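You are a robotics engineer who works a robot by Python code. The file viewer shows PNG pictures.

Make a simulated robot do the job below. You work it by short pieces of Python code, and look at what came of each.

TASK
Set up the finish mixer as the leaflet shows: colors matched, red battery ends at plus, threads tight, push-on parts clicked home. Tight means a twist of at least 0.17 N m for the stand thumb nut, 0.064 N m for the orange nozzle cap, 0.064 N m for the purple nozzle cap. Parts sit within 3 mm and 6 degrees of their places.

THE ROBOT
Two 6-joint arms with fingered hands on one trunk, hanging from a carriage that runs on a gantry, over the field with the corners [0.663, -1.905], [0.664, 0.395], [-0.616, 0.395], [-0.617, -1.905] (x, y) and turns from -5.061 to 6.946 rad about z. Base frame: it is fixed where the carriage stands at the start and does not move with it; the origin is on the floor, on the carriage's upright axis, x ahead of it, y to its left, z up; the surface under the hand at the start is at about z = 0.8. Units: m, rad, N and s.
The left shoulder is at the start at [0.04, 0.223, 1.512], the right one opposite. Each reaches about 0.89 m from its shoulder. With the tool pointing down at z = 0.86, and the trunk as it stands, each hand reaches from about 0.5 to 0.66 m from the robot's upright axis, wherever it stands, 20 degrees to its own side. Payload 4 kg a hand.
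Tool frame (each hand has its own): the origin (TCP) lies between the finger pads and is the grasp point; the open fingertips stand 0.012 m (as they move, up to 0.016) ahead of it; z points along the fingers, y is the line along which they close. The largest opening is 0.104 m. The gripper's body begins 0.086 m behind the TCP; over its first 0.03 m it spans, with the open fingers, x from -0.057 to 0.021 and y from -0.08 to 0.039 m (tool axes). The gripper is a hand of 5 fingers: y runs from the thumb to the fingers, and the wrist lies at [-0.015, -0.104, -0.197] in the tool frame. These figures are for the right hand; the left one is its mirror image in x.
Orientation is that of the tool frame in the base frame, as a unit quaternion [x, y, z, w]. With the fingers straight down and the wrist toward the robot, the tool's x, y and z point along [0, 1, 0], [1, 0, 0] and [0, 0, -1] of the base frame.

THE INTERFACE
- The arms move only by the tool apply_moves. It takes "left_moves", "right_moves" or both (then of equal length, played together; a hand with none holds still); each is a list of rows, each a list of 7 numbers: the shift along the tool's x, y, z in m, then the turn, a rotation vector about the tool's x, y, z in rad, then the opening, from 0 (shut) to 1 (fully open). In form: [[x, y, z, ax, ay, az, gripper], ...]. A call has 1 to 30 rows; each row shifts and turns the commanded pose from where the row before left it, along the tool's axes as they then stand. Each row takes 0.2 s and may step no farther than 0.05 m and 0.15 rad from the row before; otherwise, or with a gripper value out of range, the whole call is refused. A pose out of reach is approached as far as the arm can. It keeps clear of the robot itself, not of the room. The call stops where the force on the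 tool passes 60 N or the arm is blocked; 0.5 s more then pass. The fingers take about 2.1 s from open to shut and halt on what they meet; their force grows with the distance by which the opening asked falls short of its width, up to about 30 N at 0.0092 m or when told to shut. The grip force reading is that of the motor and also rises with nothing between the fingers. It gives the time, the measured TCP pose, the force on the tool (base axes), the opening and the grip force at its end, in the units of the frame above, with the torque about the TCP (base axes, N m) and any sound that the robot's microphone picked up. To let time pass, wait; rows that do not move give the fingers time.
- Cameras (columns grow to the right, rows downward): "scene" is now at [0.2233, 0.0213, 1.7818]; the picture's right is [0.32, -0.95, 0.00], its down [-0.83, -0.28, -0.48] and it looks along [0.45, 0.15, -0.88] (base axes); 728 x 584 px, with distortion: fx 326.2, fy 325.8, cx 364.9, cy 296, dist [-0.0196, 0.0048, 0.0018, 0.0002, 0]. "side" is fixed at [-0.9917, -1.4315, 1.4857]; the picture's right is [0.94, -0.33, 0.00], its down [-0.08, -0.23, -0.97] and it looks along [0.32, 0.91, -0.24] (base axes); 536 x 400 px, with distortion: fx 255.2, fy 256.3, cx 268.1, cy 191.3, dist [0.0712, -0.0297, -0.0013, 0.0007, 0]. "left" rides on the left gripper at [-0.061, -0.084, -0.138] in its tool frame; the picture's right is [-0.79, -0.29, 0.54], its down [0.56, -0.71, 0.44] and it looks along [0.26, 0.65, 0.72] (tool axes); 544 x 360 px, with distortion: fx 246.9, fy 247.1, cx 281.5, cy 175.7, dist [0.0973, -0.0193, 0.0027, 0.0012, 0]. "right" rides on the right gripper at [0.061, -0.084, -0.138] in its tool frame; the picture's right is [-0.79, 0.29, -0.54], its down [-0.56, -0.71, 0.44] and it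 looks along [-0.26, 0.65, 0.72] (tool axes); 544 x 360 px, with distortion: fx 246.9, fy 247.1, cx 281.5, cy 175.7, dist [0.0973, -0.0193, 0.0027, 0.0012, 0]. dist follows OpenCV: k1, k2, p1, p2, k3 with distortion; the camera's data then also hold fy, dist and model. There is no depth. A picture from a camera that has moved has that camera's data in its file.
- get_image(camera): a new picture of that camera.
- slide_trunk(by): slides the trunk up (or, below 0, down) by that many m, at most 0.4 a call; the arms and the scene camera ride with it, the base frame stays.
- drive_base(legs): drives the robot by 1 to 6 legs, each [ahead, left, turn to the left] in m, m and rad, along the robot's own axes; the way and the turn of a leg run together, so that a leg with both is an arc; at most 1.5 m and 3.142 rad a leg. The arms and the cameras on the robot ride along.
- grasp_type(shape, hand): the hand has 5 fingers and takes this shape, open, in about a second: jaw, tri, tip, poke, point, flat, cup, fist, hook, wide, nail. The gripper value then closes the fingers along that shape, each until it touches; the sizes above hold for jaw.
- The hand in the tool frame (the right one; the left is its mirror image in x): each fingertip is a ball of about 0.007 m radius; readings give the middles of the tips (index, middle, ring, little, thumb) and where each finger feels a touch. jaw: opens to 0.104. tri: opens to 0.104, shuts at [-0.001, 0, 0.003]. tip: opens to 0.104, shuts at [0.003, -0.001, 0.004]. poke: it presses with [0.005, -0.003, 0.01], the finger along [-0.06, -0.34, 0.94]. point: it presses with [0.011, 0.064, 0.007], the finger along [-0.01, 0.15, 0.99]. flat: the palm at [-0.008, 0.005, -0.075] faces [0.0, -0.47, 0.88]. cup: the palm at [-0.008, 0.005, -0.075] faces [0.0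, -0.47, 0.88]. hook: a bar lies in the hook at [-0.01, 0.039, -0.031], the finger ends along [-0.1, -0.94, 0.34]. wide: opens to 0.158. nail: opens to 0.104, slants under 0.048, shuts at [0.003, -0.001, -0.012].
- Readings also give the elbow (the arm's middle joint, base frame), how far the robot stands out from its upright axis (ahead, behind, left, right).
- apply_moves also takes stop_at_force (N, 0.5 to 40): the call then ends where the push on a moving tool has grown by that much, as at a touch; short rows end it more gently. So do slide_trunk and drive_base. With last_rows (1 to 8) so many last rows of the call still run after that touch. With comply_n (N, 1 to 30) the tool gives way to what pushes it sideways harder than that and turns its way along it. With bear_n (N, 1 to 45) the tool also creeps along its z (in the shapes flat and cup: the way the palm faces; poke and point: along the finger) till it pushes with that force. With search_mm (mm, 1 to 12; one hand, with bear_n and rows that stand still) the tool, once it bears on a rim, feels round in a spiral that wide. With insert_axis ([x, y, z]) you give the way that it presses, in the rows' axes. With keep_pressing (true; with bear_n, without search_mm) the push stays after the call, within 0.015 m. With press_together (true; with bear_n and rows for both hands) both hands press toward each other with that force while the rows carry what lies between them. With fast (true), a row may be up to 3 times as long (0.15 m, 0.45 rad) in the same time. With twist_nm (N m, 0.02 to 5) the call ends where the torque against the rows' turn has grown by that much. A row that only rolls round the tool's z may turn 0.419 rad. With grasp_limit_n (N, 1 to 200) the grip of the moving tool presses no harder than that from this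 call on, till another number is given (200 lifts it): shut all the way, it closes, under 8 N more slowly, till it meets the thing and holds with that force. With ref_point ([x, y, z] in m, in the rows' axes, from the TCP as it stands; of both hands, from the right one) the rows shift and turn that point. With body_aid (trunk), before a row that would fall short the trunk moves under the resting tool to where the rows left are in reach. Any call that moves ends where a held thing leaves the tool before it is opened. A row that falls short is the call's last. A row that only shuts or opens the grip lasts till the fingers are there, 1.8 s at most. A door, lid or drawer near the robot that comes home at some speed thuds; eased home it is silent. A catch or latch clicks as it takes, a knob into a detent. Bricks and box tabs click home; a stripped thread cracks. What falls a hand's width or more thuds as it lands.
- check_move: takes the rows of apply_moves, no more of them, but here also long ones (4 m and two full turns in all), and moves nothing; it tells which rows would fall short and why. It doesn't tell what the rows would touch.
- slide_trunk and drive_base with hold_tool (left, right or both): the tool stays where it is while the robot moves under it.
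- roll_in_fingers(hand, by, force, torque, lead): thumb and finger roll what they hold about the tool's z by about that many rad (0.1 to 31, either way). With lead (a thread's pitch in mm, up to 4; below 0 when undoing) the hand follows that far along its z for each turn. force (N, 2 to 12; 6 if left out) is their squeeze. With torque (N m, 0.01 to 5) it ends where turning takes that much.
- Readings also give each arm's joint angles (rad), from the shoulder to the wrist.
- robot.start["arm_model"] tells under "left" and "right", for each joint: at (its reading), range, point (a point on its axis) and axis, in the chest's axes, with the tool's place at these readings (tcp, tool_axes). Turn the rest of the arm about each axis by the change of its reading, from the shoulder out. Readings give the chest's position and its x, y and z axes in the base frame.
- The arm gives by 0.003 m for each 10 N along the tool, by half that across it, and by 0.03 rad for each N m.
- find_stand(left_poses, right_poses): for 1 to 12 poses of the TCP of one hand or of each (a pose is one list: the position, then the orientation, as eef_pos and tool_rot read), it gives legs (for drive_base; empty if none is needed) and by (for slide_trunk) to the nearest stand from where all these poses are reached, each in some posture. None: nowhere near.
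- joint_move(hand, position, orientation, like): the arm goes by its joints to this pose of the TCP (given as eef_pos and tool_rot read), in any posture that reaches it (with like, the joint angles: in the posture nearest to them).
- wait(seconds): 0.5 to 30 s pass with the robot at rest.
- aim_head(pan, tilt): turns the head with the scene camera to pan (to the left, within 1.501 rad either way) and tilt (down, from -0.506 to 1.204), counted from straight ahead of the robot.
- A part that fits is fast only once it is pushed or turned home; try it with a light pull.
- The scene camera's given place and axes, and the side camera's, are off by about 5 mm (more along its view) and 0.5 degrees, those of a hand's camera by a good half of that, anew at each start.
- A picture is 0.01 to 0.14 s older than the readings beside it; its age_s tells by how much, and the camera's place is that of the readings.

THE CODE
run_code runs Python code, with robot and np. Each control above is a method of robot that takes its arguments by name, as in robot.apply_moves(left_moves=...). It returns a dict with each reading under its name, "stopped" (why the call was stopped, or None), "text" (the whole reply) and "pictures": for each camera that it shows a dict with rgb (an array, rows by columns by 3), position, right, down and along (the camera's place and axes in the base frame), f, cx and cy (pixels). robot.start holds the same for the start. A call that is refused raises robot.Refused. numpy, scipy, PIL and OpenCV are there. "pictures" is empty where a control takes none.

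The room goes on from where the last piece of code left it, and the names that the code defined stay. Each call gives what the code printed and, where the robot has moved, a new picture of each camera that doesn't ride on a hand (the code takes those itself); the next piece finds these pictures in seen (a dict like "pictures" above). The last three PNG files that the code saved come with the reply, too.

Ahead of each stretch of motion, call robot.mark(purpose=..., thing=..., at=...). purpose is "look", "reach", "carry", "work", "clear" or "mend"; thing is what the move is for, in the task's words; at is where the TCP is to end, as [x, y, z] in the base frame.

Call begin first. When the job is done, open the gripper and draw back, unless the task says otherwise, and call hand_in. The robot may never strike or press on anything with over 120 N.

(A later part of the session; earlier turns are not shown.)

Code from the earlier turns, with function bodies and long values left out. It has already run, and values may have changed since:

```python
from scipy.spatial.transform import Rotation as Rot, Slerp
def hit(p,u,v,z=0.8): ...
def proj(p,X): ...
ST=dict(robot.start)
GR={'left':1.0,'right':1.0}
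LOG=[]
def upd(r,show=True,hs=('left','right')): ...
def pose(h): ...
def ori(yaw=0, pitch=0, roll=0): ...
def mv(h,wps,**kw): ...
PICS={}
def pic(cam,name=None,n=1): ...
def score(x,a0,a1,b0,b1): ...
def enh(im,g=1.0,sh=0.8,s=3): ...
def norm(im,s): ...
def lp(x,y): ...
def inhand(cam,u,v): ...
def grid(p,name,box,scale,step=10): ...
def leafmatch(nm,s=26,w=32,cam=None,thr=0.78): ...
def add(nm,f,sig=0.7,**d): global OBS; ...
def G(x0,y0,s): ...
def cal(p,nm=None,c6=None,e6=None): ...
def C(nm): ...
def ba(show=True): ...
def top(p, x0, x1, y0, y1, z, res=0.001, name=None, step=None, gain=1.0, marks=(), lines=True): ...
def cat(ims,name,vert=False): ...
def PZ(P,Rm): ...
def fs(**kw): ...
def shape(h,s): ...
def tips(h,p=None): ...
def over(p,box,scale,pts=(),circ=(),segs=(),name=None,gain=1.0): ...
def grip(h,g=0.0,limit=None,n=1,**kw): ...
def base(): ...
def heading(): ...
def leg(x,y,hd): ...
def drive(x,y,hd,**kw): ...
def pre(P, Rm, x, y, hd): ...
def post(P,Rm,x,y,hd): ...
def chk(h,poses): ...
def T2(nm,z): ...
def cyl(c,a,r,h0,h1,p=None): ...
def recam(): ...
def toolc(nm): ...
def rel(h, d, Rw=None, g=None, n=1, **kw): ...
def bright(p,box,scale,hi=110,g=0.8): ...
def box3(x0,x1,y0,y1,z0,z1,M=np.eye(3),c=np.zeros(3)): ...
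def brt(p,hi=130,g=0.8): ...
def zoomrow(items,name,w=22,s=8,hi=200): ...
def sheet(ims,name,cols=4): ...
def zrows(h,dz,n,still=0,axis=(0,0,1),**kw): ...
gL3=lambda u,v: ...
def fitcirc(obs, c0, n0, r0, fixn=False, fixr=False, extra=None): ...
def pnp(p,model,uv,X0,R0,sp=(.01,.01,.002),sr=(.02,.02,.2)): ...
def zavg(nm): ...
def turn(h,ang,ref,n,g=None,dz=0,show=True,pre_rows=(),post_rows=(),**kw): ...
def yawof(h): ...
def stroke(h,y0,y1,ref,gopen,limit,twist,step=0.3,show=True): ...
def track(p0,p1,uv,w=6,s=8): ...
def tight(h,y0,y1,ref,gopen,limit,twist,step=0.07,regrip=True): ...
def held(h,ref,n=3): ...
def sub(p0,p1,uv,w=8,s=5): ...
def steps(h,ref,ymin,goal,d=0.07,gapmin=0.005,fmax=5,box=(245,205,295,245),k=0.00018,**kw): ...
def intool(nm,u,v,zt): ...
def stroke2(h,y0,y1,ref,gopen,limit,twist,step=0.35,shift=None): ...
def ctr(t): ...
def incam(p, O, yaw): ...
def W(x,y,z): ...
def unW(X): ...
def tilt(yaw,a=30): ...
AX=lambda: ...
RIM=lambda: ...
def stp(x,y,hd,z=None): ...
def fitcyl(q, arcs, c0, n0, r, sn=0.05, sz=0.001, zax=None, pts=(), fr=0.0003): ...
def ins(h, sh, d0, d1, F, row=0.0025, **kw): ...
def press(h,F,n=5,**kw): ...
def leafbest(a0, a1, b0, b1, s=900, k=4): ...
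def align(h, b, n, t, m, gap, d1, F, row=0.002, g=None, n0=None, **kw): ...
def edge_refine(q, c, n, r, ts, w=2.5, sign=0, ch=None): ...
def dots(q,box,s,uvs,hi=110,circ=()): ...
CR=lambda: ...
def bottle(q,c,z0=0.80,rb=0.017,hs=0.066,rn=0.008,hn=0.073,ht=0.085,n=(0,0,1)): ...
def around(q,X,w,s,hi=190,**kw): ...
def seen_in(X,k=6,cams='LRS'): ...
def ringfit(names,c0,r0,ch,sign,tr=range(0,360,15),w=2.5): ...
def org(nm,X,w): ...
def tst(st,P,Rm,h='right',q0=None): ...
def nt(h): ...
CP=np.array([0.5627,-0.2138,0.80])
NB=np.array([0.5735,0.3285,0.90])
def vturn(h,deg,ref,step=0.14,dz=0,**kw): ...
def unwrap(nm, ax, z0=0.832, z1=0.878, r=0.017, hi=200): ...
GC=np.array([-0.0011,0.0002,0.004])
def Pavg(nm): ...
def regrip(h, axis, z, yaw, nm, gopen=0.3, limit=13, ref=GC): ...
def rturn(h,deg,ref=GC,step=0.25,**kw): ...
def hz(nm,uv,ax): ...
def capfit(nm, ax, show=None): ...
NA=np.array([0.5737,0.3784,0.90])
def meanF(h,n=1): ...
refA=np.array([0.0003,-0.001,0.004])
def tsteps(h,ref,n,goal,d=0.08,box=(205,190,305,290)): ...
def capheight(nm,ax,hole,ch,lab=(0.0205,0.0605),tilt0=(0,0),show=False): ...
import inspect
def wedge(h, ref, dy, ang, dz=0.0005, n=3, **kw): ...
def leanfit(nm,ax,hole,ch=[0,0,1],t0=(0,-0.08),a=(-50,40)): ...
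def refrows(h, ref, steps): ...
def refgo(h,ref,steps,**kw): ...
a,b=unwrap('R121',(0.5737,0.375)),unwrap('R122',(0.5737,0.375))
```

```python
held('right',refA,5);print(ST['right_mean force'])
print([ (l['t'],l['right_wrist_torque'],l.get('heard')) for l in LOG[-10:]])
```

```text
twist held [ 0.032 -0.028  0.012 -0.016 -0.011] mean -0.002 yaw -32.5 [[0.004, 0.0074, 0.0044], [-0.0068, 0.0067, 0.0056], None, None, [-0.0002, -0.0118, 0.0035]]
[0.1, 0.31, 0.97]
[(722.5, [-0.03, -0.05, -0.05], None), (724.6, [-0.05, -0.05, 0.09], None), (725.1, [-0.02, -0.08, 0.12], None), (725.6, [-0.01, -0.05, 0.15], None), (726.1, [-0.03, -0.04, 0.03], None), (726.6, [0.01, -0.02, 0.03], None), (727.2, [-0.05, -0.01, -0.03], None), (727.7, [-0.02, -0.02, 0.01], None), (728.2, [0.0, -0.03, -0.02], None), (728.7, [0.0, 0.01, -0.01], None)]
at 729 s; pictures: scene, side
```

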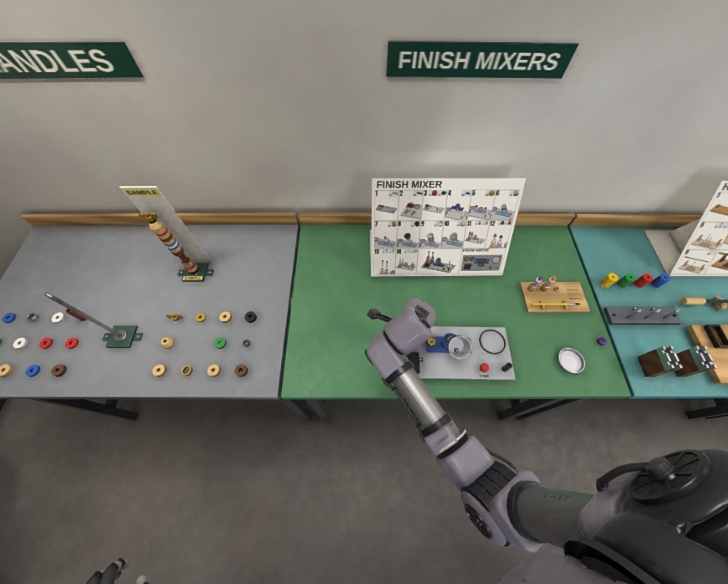

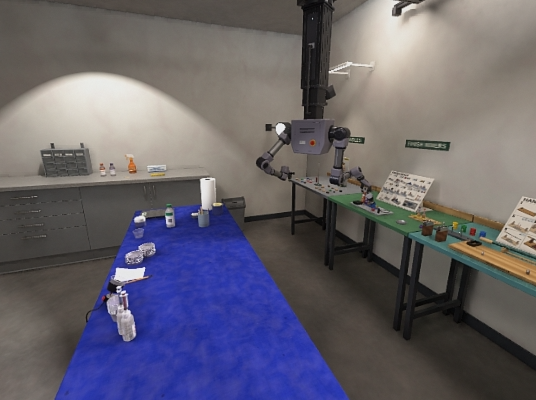

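```python
p=pic('right','R123',n=3)
ims=[bright(PICS[k],(190,195,310,295),5,170) for k in('R121','R122','R123')];sheet(ims,'a.png',3)
sheet([unwrap(k,(0.5737,0.375)) for k in('R121','R122','R123')],'b.png',1)
```

```text
at 729 s; pictures: a.png, b.png
```

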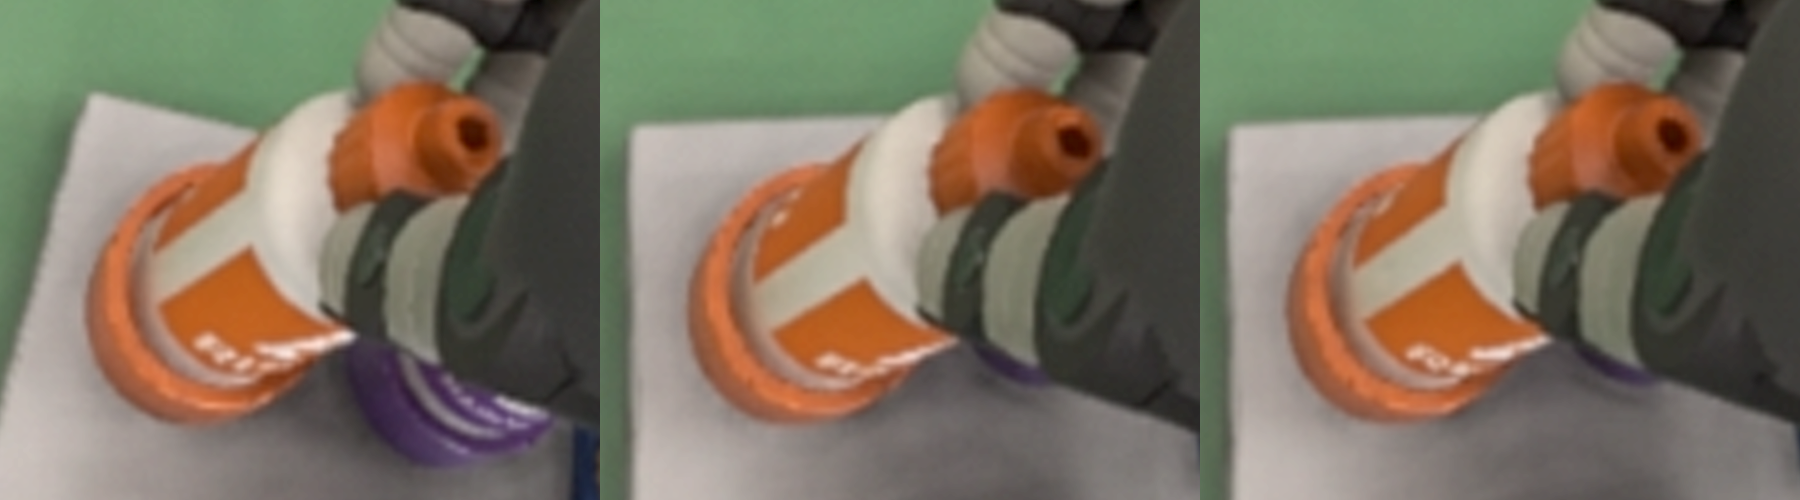

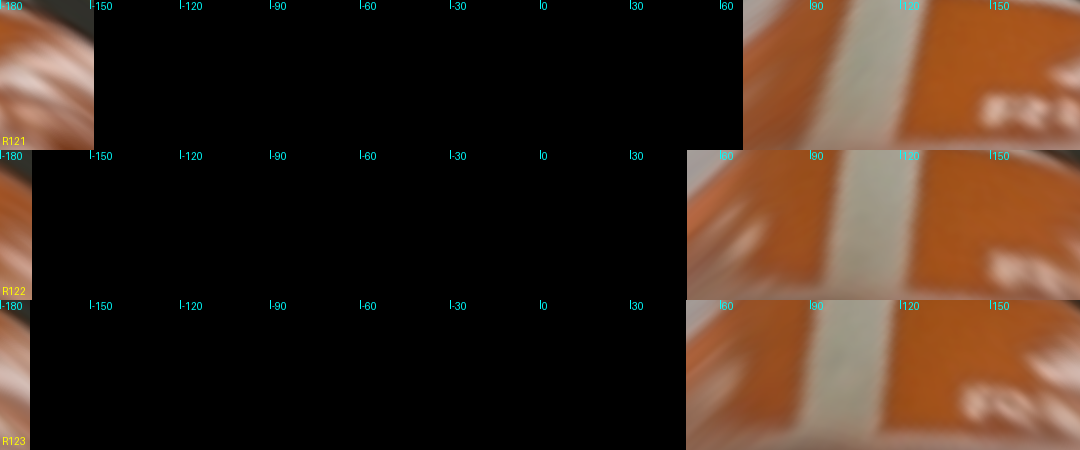

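```python
last=None
for i,l in enumerate(LOG):
    if l['t']>585 and l['t']<668 and 'right_eef_pos' in l:
        Rm=Rot.from_quat(l['right_tool_rot']).as_matrix()
        print(l['t'],(l.get('stopped') or '')[:22],np.round(l['right_eef_pos'],4),'yaw %.1f'%np.degrees(np.arctan2(Rm[1,1],Rm[0,1])),'z',Rm[:,2].round(2),l['right_ft_force'],l['right_finger_gap'],l['right_grip_force'],l.get('heard'))
print(CP)
print([(k,PICS[k]['tool'][0].round(3).tolist()) for k in PICS if k.startswith('R') and k[1:].isdigit() and 88<=int(k[1:])<=103])
```

```text
585.1  [ 0.3169 -0.4879  1.0295] yaw -24.7 z [-0. -0. -1.] [0.2, 0.1, -0.3] 0.0655 0.2 None
586.1  [ 0.317  -0.4879  1.0295] yaw -24.7 z [-0. -0. -1.] [0.4, 0.9, 0.6] 0.0655 0.1 None
587.7 stopped in row 4 (left [ 0.317  -0.488   1.0295] yaw -24.7 z [-0. -0. -1.] [-0.4, 0.1, 0.6] 0.0655 0.0 None
589.0  [ 0.3171 -0.488   1.0296] yaw -24.7 z [-0. -0. -1.] [0.6, 0.0, 0.2] 0.0655 0.0 None
589.9  [ 0.3169 -0.488   1.0295] yaw -24.7 z [-0. -0. -1.] [-0.6, -0.3, 0.0] 0.0655 0.0 None
593.2  [ 0.3169 -0.488   1.0296] yaw -24.7 z [-0. -0. -1.] [0.5, -0.4, 0.3] 0.0655 0.0 None
594.9 stopped in row 3 (left [ 0.317  -0.488   1.0295] yaw -24.7 z [-0. -0. -1.] [1.0, -0.1, -0.1] 0.0655 0.1 None
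597.1  [ 0.317  -0.4882  1.0296] yaw -24.7 z [-0. -0. -1.] [1.2, -0.4, -0.2] 0.0655 0.0 None
600.3  [0.694  0.3512 1.0297] yaw 32.9 z [ 0.   -0.01 -1.  ] [-0.2, -0.2, 0.4] 0.0655 0.1 None
601.9  [0.694  0.3515 1.0298] yaw 32.9 z [ 0.   -0.01 -1.  ] [0.2, -1.0, -0.4] 0.0655 0.0 None
605.2  [ 0.8701 -0.029   0.9175] yaw -30.0 z [-0. -0. -1.] [-0.5, 0.4, 0.3] 0.0557 0.0 None
606.3  [ 0.8704 -0.027   0.8627] yaw -30.0 z [-0.01 -0.   -1.  ] [0.0, 0.6, 0.5] 0.0477 0.0 None
609.0  [ 0.8697 -0.0275  0.8641] yaw -30.0 z [-0. -0. -1.] [0.0, -0.3, 0.4] 0.0244 13.8 None
612.7  [0.5728 0.3778 0.9088] yaw 33.0 z [ 0.01 -0.   -1.  ] [0.3, 0.1, -1.5] 0.0246 14.1 None
615.6 stopped in row 12 (rig [0.5744 0.3793 0.8773] yaw 33.0 z [-0.01  0.01 -1.  ] [-0.4, 0.7, -0.2] 0.0246 13.9 None
617.9  [0.5744 0.3803 0.9246] yaw 33.0 z [-0.01  0.01 -1.  ] [-0.2, -0.4, 0.1] 0.0508 0.1 None
622.3  [ 0.8011 -0.1905  0.916 ] yaw -48.1 z [ 0.01 -0.   -1.  ] [-0.3, -0.3, 0.6] 0.0548 0.0 None
623.4  [ 0.7982 -0.1911  0.8644] yaw -47.9 z [ 0.  0. -1.] [0.0, 0.2, 0.4] 0.0467 0.1 None
625.5  [ 0.7983 -0.1913  0.8646] yaw -48.1 z [ 0.  0. -1.] [-0.9, -0.4, 0.7] 0.0235 9.5 None
629.4  [0.5722 0.3303 0.9052] yaw 20.1 z [ 0.   -0.01 -1.  ] [0.4, -0.2, -0.1] 0.0231 14.1 None
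632.0 stopped in row 11 (rig [0.5748 0.3275 0.8782] yaw 20.2 z [-0.    0.03 -1.  ] [-0.9, 0.6, 0.4] 0.0234 14.5 None
634.1  [0.5741 0.3267 0.9336] yaw 20.2 z [-0.    0.04 -1.  ] [0.1, -0.4, -0.5] 0.0463 0.0 None
636.5  [0.6932 0.0406 0.8765] yaw -21.4 z [ 0. -0. -1.] [0.0, -0.6, -0.9] 0.0445 0.1 None
638.0  [0.5409 0.0095 0.877 ] yaw -25.0 z [ 0. -0. -1.] [-0.8, -1.4, -0.6] 0.0445 0.1 None
638.9  [0.5421 0.0124 0.8495] yaw -24.9 z [ 0. -0. -1.] [0.1, -0.1, 0.4] 0.0445 0.1 None
640.4  [0.5411 0.0121 0.8194] yaw -24.9 z [ 0. -0. -1.] [1.0, -0.4, 0.3] 0.0347 0.0 None
642.0 stopped in row 4 (righ [0.5421 0.0115 0.8119] yaw -24.9 z [-0. -0. -1.] [0.2, 0.1, 0.8] 0.0349 0.1 None
644.4  [0.5409 0.0132 0.8131] yaw -24.9 z [ 0. -0. -1.] [0.8, -0.6, 3.1] 0.013 12.2 None
648.8  [0.574  0.3773 0.9242] yaw 110.1 z [-0.  0. -1.] [0.9, 1.3, -0.3] 0.013 12.0 None
651.2 stopped in row 10 (rig [0.5732 0.3768 0.9077] yaw 110.0 z [-0.05  0.02 -1.  ] [-0.5, 1.1, 0.5] 0.0135 12.1 None
653.7  [0.5726 0.379  0.9044] yaw 29.8 z [ 0.01  0.05 -1.  ] [-0.3, 0.8, 3.4] 0.0135 11.9 None
656.6  [0.5739 0.378  0.9053] yaw -60.4 z [ 0.05 -0.01 -1.  ] [-0.9, -0.1, 2.9] 0.0125 11.6 None
661.5  [0.5721 0.3789 0.902 ] yaw 110.2 z [-0.  0. -1.] [0.4, 0.5, 0.3] 0.0138 8.9 None
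664.4  [0.5747 0.3785 0.9004] yaw -59.6 z [ 0.  0. -1.] [0.3, 1.1, 5.5] 0.0144 13.6 None
[ 0.5627 -0.2138  0.8   ]
[('R88', [0.574, 0.38, 0.925]), ('R89', [0.801, -0.19, 0.916]), ('R90', [0.798, -0.191, 0.865]), ('R91', [0.572, 0.33, 0.905]), ('R92', [0.575, 0.328, 0.878]), ('R93', [0.574, 0.327, 0.934]), ('R94', [0.542, 0.012, 0.85]), ('R95', [0.541, 0.013, 0.813]), ('R96', [0.574, 0.377, 0.924]), ('R97', [0.573, 0.377, 0.908]), ('R98', [0.573, 0.379, 0.904]), ('R99', [0.574, 0.378, 0.905]), ('R100', [0.572, 0.379, 0.902]), ('R101', [0.575, 0.378, 0.9]), ('R102', [0.576, 0.379, 0.898]), ('R103', [0.572, 0.379, 0.9])]
at 729 s; pictures: none, as the robot has not moved
```

```python
s=pic('scene','S33',n=3);q=C('S33')
over(brt(q,220,1),(520,270,728,400),6,pts=[CP+[0,0,0.0],CP+[0,0,0.0208]],circ=[(CP,0.0115,[0,0,1]),(CP+[0,0,0.011],0.0115,[0,0,1])]).save('a.png')
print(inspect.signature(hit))
for nm_,uv,z in [('block base near-left',(646,376),0.8),('block base far-left',(638,355),0.8),('block top left',(657,352),0.86),('plate left',(607,322),0.8)]:
    print(nm_,hit(q,*uv,z).round(3))
```

```text
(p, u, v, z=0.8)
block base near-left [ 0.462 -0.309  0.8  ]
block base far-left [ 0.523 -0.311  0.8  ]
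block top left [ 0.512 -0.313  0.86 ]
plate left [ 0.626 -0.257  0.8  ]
at 729 s; pictures: a.png
```

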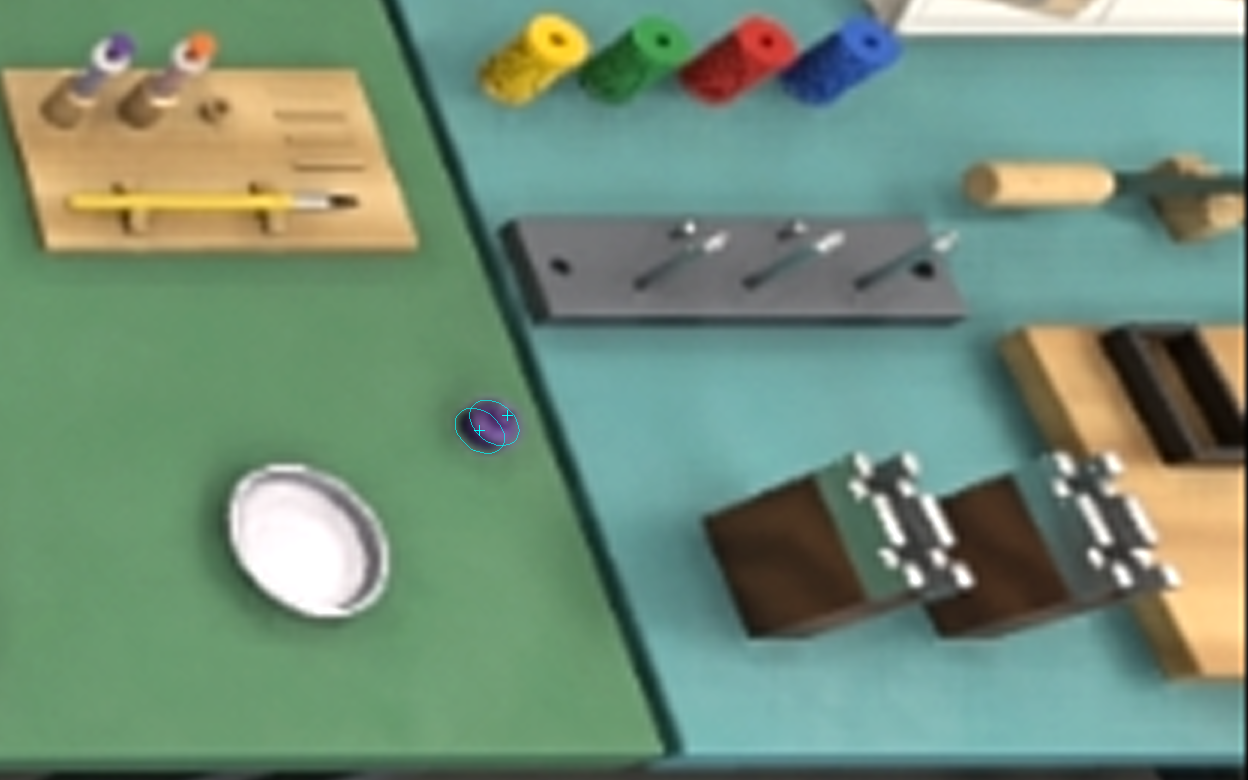

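```python
P,Rm=pose('right');c=P+Rm@refA;zt=Rm[:,2];print(c,zt)
w=np.cross(zt,[0,0,-1.]);print(w)
robot.mark(purpose='clear',thing='orange nozzle cap',at=[0.5737,0.3784,0.935])
rows=refrows('right',refA,[((NA[0]-c[0],NA[1]-c[1]-0.0005,-0.0008),w,np.radians(14),4)])
rows+=[[0,0,0,0,0,0,0.42]]
r=upd(robot.apply_moves(right_moves=rows,ref_point=[float(x) for x in refA]),hs=('right',));GR['right']=0.42
p=pic('right','R124',n=2);bright(p,(180,170,330,310),5,170).save('a.png');unwrap('R124',NA).save('b.png')
P,Rm=pose('right');print(yawof('right'),Rm[:,2])
Rc=ori(-40);Pc=np.array([CP[0],CP[1],0])-Rc@(GC*[1,1,0])
route=[(P+[0,0,0.036],Rm,0.42),([0.665,0.33,0.935],ori(-30),0.42),([0.675,0.14,0.895],ori(-25),0.42),([0.61,-0.06,0.872],ori(-32),0.42),(Pc+[0,0,0.862],Rc,0.42),(Pc+[0,0,0.848],Rc,0.42)]
print(mv('right',route,dry=True))
```

```text
[0.5736 0.3708 0.895 ] [ 0.0051  0.1279 -0.9918]
[-0.1279  0.0051  0.    ]
t 731.1 stopped: None | right joints allow a turn about the tool's z of: [1.047, -3.491]
  right P [0.5753 0.3764 0.8982] rot [  0.1   0.1 -46.2] F [1.3, -0.3, -0.4] T [0.02, -0.03, 0.02] gap 0.0441 grip 0.1
-46.20565919764921 [-0.0007  0.0019 -1.    ]
right 19 rows {'err': 0.0001, 'marg': 0.25, 'sing': np.float64(0.3), 'dq': np.float64(0.14), 'q': array([-0.74,  0.96,  0.  ,  1.02,  0.19, -0.3 ,  1.77])}
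True
at 731 s; pictures: scene, side, a.png, b.png
```

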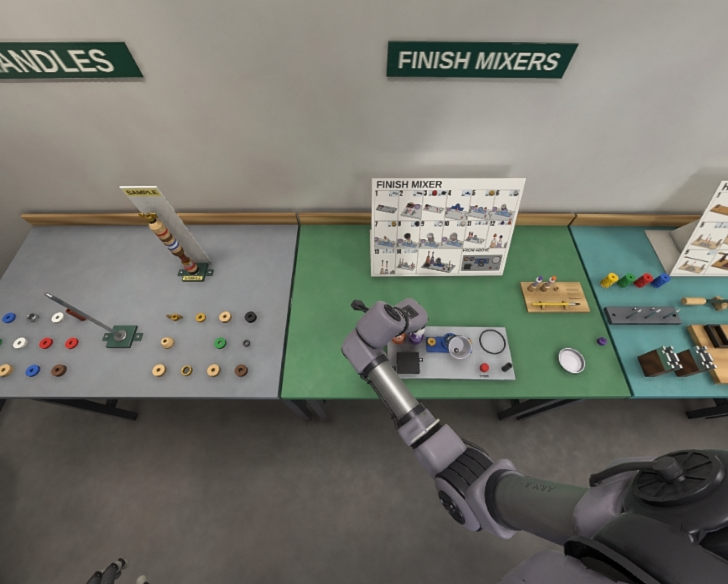

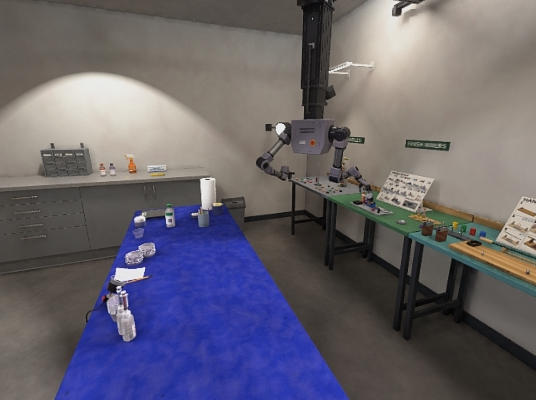

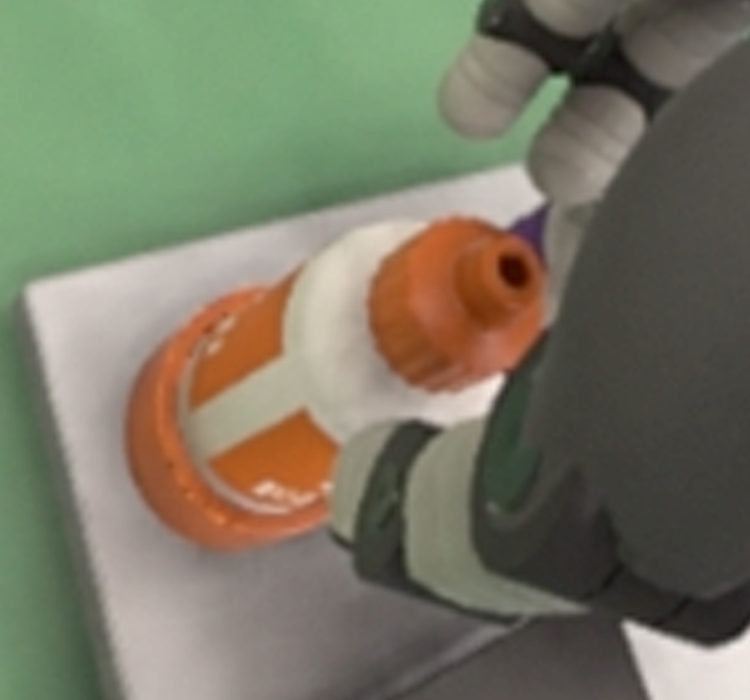

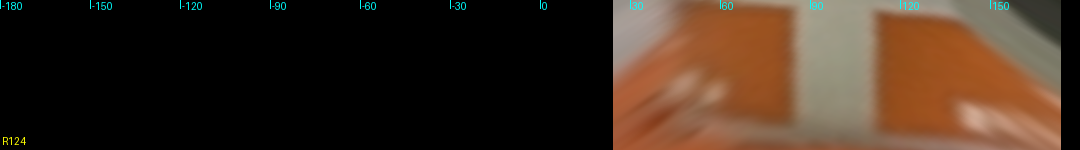

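```python
robot.mark(purpose='reach',thing='purple nozzle cap',at=[0.563,-0.214,0.813])
r=mv('right',route,blend=0.02)
p=pic('right','R125',n=3);q=C('R125')
around(q,CP+[0,0,0.01],45,9,hi=150,pts=[CP+[0,0,0.0208]],circ=[(CP,0.0115,[0,0,1]),(CP+[0,0,0.011],0.0115,[0,0,1]),(CP+[0,0,0.0208],0.005,[0,0,1])]).save('a.png')
bright(p,(0,0,544,360),2,200).save('b.png')
```

```text
t 735.4 stopped: None | right joints allow a turn about the tool's z of: [1.396, -0.698]
  right P [ 0.5589 -0.2121  0.852 ] rot [ -0.2  -0.1 -40.5] F [-0.3, -0.3, 0.5] T [-0.01, 0.0, 0.02] gap 0.044 grip 0.1
at 735 s; pictures: scene, side, a.png, b.png
```

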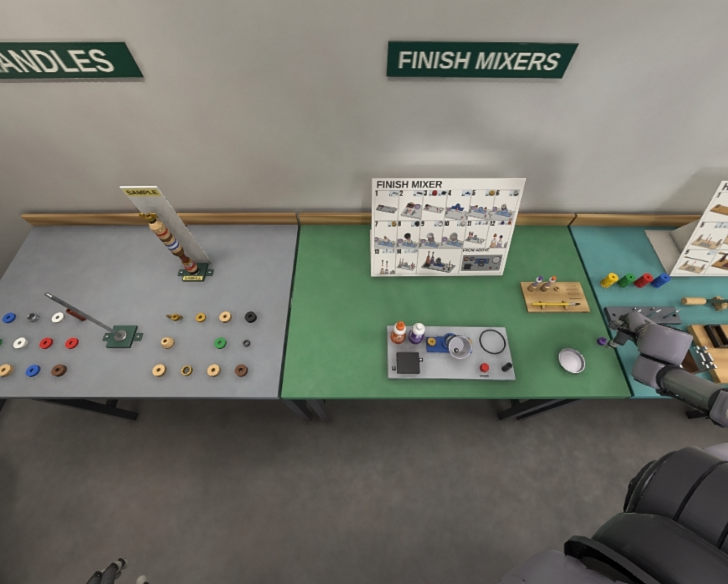

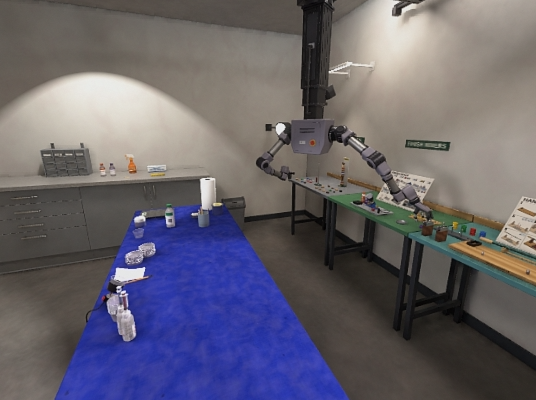

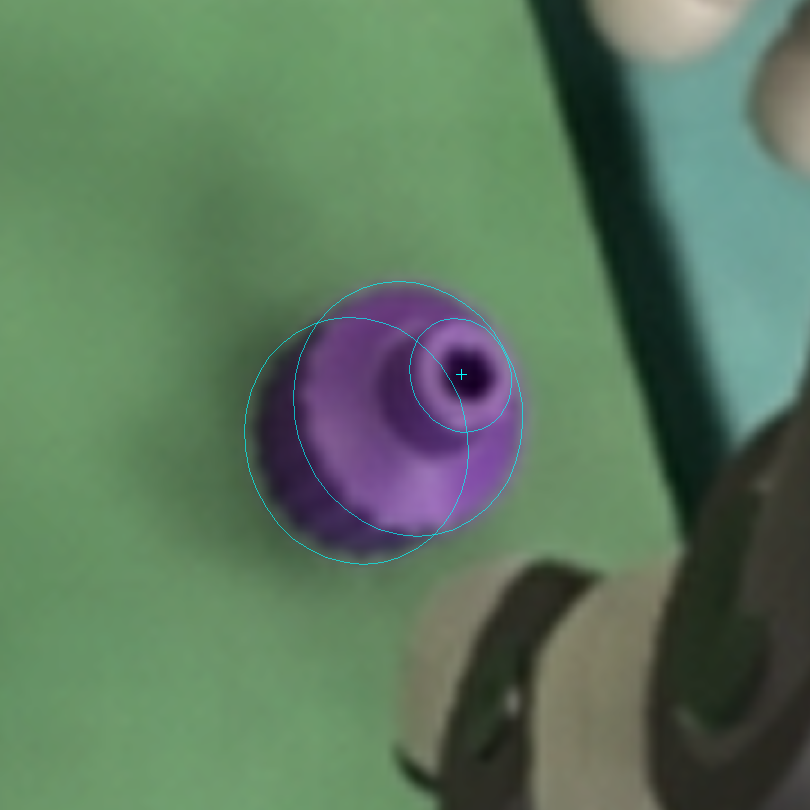

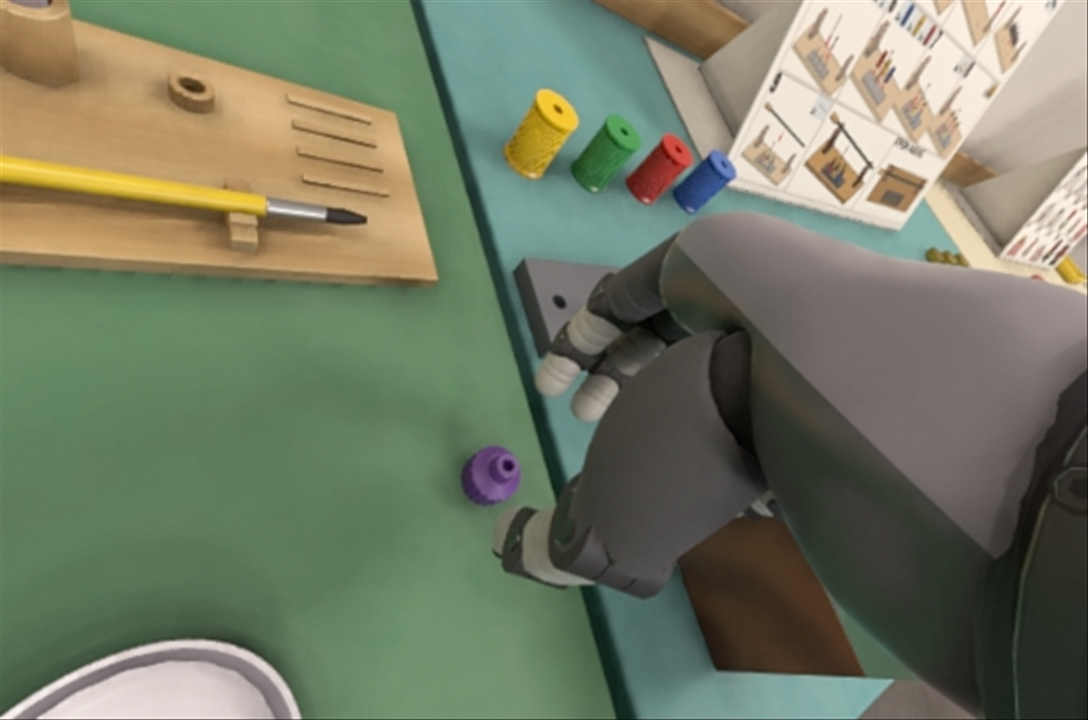

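```python
u0,v0=proj(q,CP+[0,0,0.01]);u0,v0=int(u0)-45,int(v0)-45
CP2=hit(q,u0+468/9,v0+374/9,0.8208);print(CP2,Pavg('R125'),toolc('R125')[0],pose('right')[0])
P,Rm=pose('right');Pa=Pavg('R125');Rc=ori(-40.5)
tgt=np.array([CP2[0],CP2[1],0])-Rc@(np.array([-0.0005,-0.0003,0]))+[0,0,0.8195]
d=tgt-Pa;print('shift',d)
r=mv('right',[(P+d*[1,1,0.45],Rc,0.36),(P+d,Rc,0.33)],step=0.012,blend=0.005)
p=pic('right','R126',n=2);q=C('R126')
around(q,CP2,45,7,hi=150,pts=[CP2],circ=[(CP2*[1,1,0]+[0,0,0.8],0.0115,[0,0,1])]).save('a.png')
Pt,Rt=toolc('R126');print('cap in tool',Rt.T@(CP2-Pt),Pt)
```

```text
[ 0.5626 -0.2145  0.8208] [ 0.5593 -0.2126  0.8521] [ 0.5597 -0.2132  0.8522] [ 0.5589 -0.2121  0.852 ]
shift [ 0.0039 -0.0017 -0.0326]
t 736.4 stopped: None | right joints allow a turn about the tool's z of: [1.222, -0.175]
  right P [ 0.5628 -0.2146  0.8176] rot [  0.1   0.1 -40.3] F [0.2, 0.2, 0.2] T [0.02, -0.01, -0.02] gap 0.034 grip 0.0
cap in tool [-0.0009 -0.0004 -0.0027] [ 0.5635 -0.214   0.8181]
at 736 s; pictures: scene, side, a.png
```

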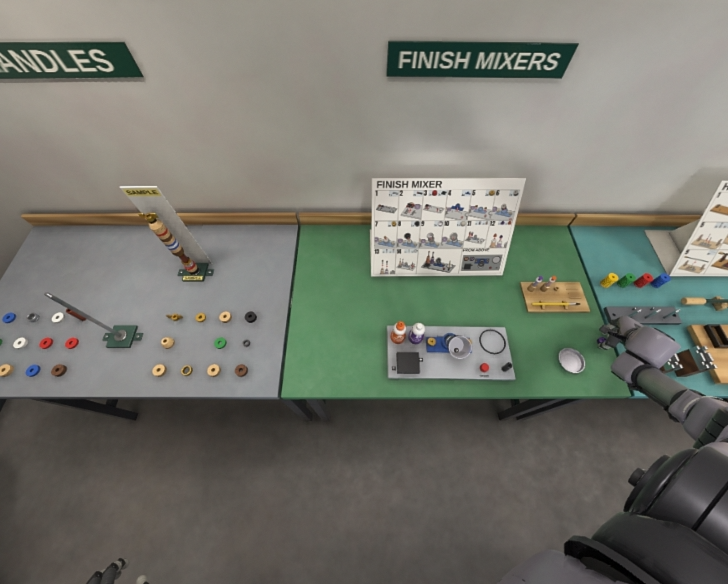

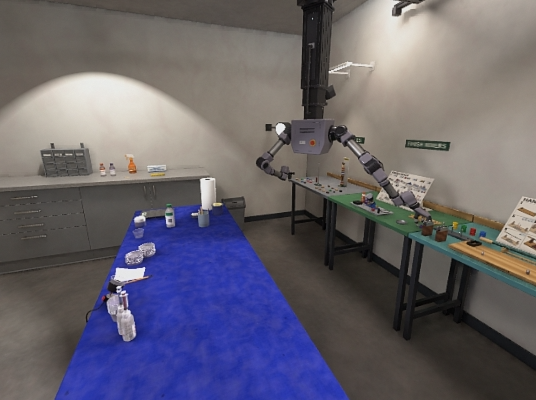

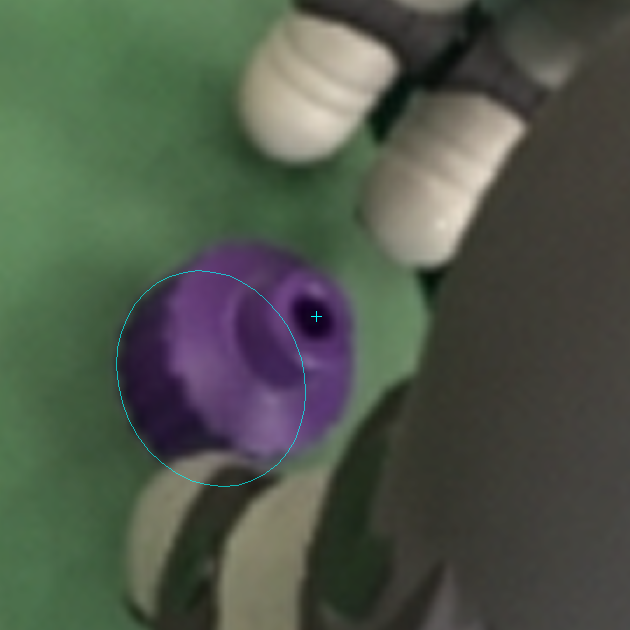

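```python
r=zrows('right',0.008,4,stop_at_force=2.5)
r=grip('right',0,limit=12,n=3)
p=pic('right','R127',n=3);q=C('R127')
sheet([bright(PICS['R95'],(215,185,315,285),6,150),bright(p,(215,185,315,285),6,150)],'a.png',2)
print(ST['right_touch'])
```

```text
t 737.8 stopped: stopped in row 4 (right hand): the force on the tool changed by as much as was asked; the commanded pose now lies on the row's line, as far along as the tool got | right joints allow a turn about the tool's z of: [1.047, -0.175] | stopped in row 4 (right hand): the force on the tool changed by as much as was asked; the commanded pose now lies on the row's line, as far along as the tool got
  right P [ 0.5635 -0.2142  0.8115] rot [ -0.2   0.  -40.4] F [0.2, -0.4, 0.3] T [0.01, -0.02, -0.02] gap 0.035 grip 0.2
    right_touch: [[0.0119, 0.0247, 0.0123], -, -, -, -]
t 739.7 stopped: None | right joints allow a turn about the tool's z of: [1.047, -0.175]
  right P [ 0.5636 -0.2142  0.8116] rot [ -0.2   0.  -40.4] F [-0.3, 0.4, 1.0] T [0.03, -0.02, 0.02] gap 0.0136 grip 9.1
    right_mean force: [-0.09, -0.08, 0.1]
    right_touch: [[0.0041, 0.01, 0.0033], [-0.0079, 0.0076, 0.0036], -, -, [0.0002, -0.0114, 0.0037]]
   tips [[0.007, 0.0144, 0.0044], [-0.0104, 0.0104, 0.0031]] [0.0, -0.0156, 0.0029]
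[[0.0041, 0.01, 0.0033], [-0.0079, 0.0076, 0.0036], None, None, [0.0002, -0.0114, 0.0037]]
at 740 s; pictures: scene, side, a.png
```

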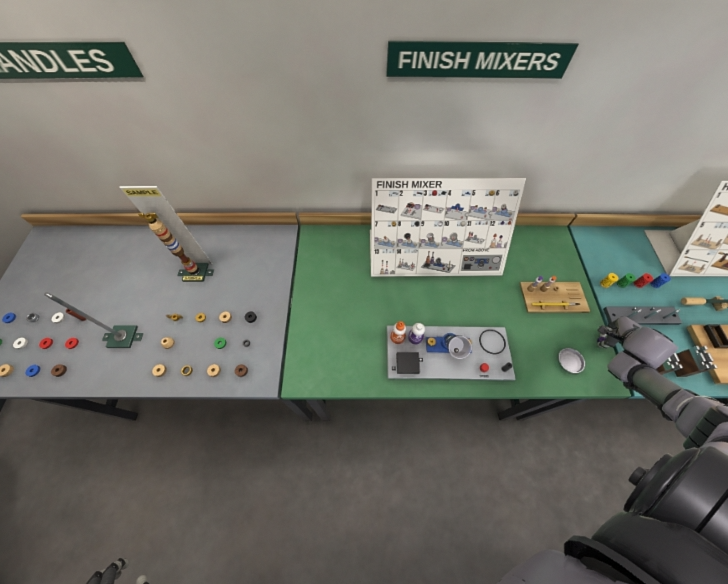

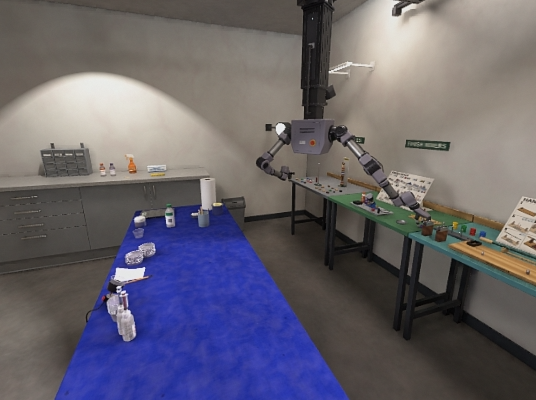

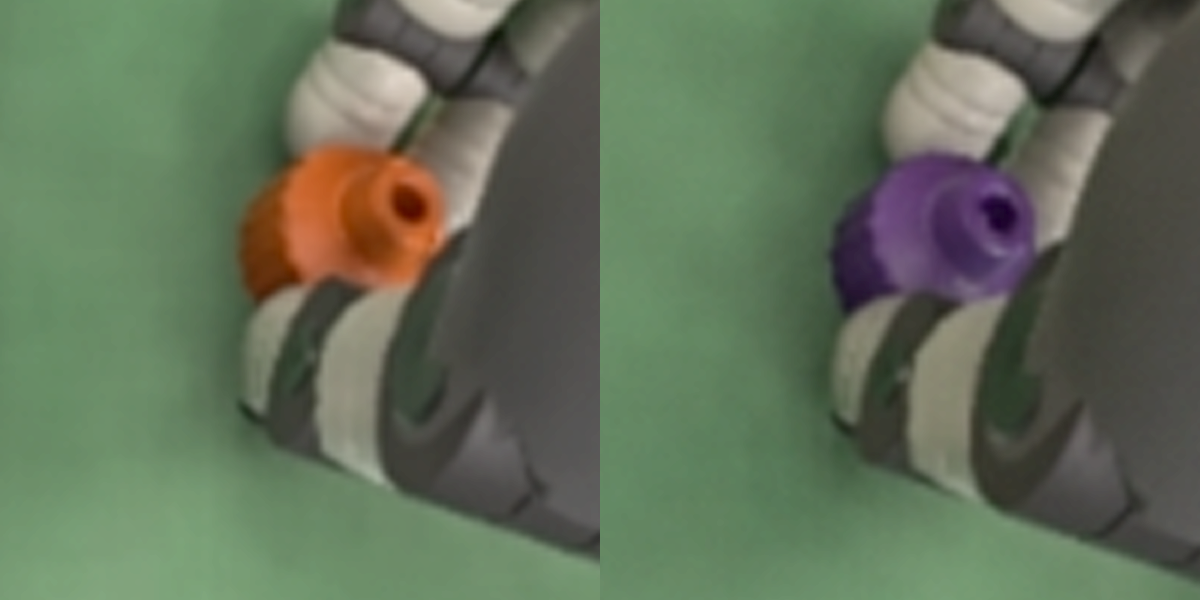

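```python
P,Rm=pose('right');Rt_=ori(114);Pt=np.array([NB[0],NB[1],0])-Rt_@(GC*[1,1,0])
route=[(P+[0,0,0.035],Rm,0),([0.61,-0.07,0.875],ori(-25),0),([0.675,0.12,0.90],ori(20),0),([0.665,0.29,0.935],ori(80),0),(Pt+[0,0,0.940],Rt_,0),(Pt+[0,0,0.9255],Rt_,0)]
ok=mv('right',route,dry=True,blend=0.02,astep=0.14);print(ok)
if ok:
    robot.mark(purpose='carry',thing='purple nozzle cap',at=[0.5735,0.3285,0.908])
    r=mv('right',route,blend=0.02,astep=0.14)
    p=pic('right','R128',n=3);q=C('R128')
    over(brt(q,170,1),(200,180,320,300),7,**bottle(q,NB,z0=0.8145,rn=0.0075,ht=0.0855)).save('a.png')
    bright(p,(0,0,544,360),2,200).save('b.png')
```

```text
right 24 rows {'err': 0.0001, 'marg': 0.35, 'sing': np.float64(0.29), 'dq': np.float64(0.28), 'q': array([ 0.08,  0.57,  0.  ,  1.66,  1.2 , -1.56, -1.3 ])}
True
t 745.0 stopped: None | right joints allow a turn about the tool's z of: [3.491, -0.524]
  right P [0.5725 0.3284 0.9291] rot [  0.1  -0.5 113.9] F [0.0, 0.9, -1.0] T [-0.01, 0.0, -0.01] gap 0.0135 grip 12.0
    right_touch: [[0.0046, 0.0099, 0.0037], [-0.007, 0.0062, 0.0046], -, -, [0.0001, -0.0102, 0.003]]
at 745 s; pictures: scene, side, a.png, b.png
```

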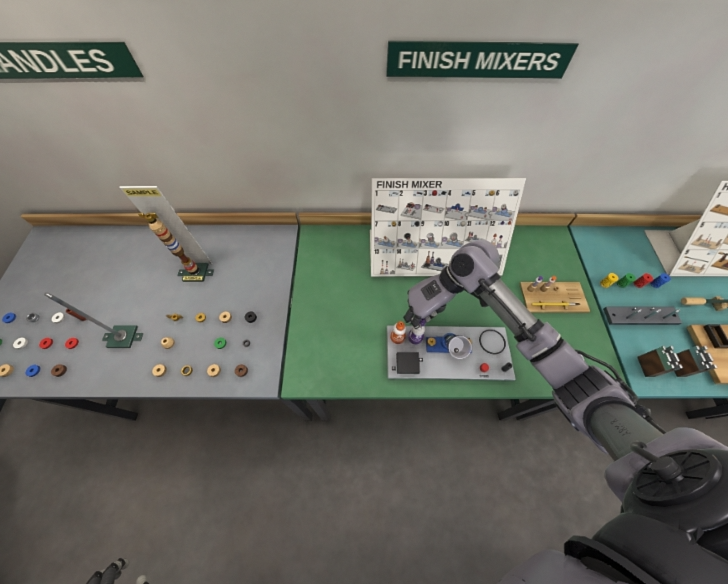

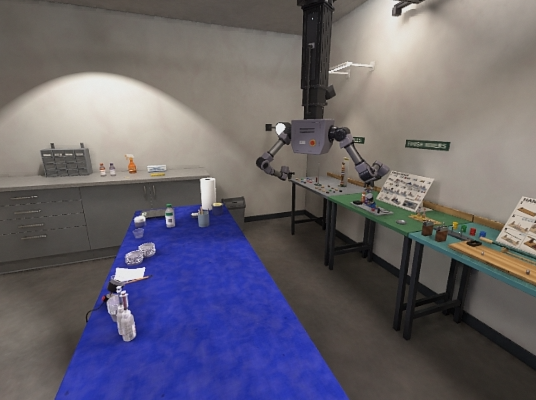

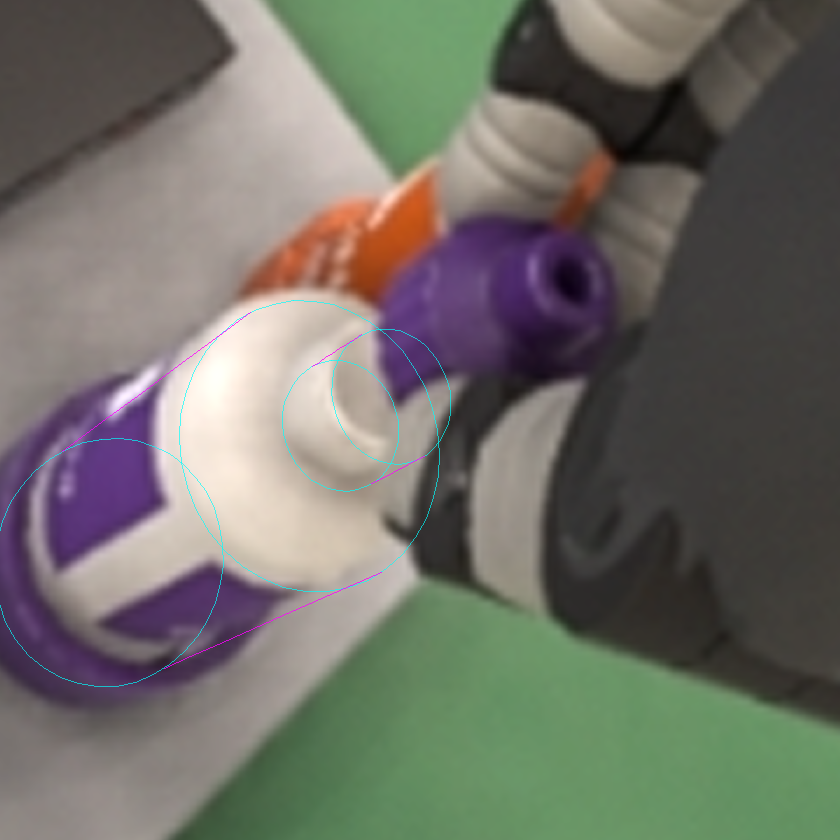

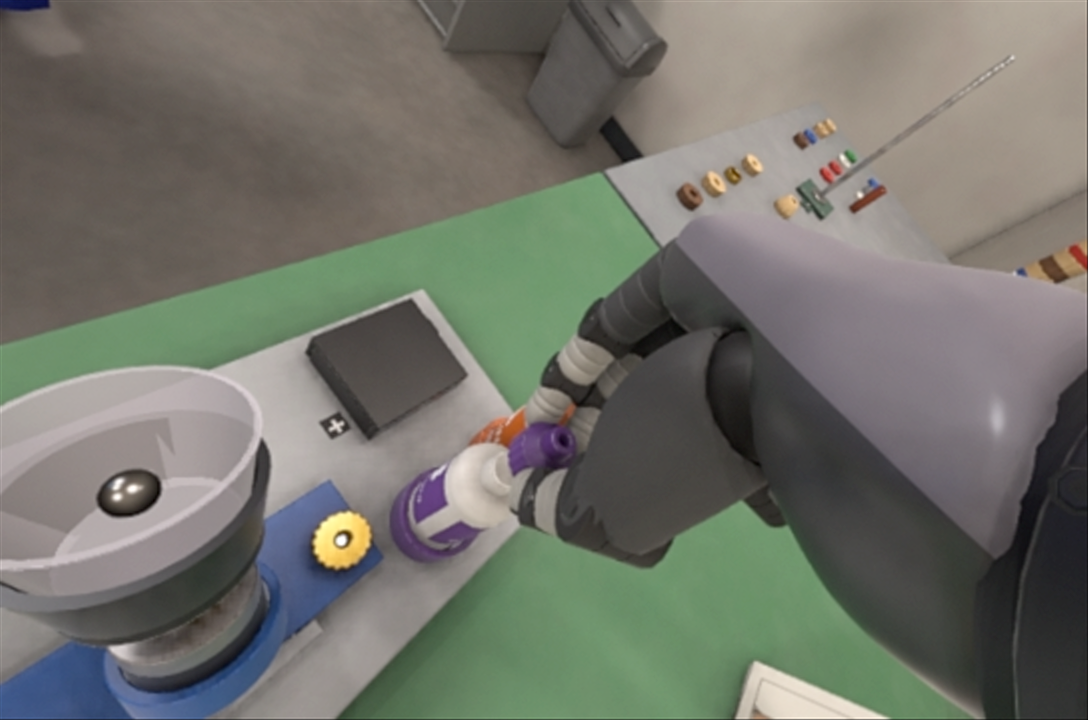

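```python
q=C('R128');Pt,Rt=toolc('R128')
c0=Pt+Rt@np.array([-0.001,0,0.0115]);n0=-Rt[:,2]
over(brt(q,130,1),(238,200,298,255),18,pts=[c0+n0*0.0208],circ=[(c0,0.0113,n0),(c0+n0*0.011,0.0113,n0),(c0+n0*0.0208,0.005,n0),([NB[0],NB[1],0.9],0.0075,[0,0,1])]).save('a.png')
q2=C('R127');P2,R2=toolc('R127');c2=P2+R2@np.array([-0.001,0,0.0115]);n2=-R2[:,2]
over(brt(q2,130,1),(238,200,298,255),18,pts=[c2+n2*0.0208],circ=[(c2,0.0113,n2),(c2+n2*0.011,0.0113,n2),(c2+n2*0.0208,0.005,n2)]).save('b.png')
over(brt(q,255,1),(238,200,298,255),18,circ=[([NB[0],NB[1],0.9],0.0075,[0,0,1])]).save('c.png')
print(Pt,P2)
```

```text
[0.5723 0.3278 0.9294] [ 0.5652 -0.2142  0.8134]
at 745 s; pictures: a.png, b.png, c.png
```

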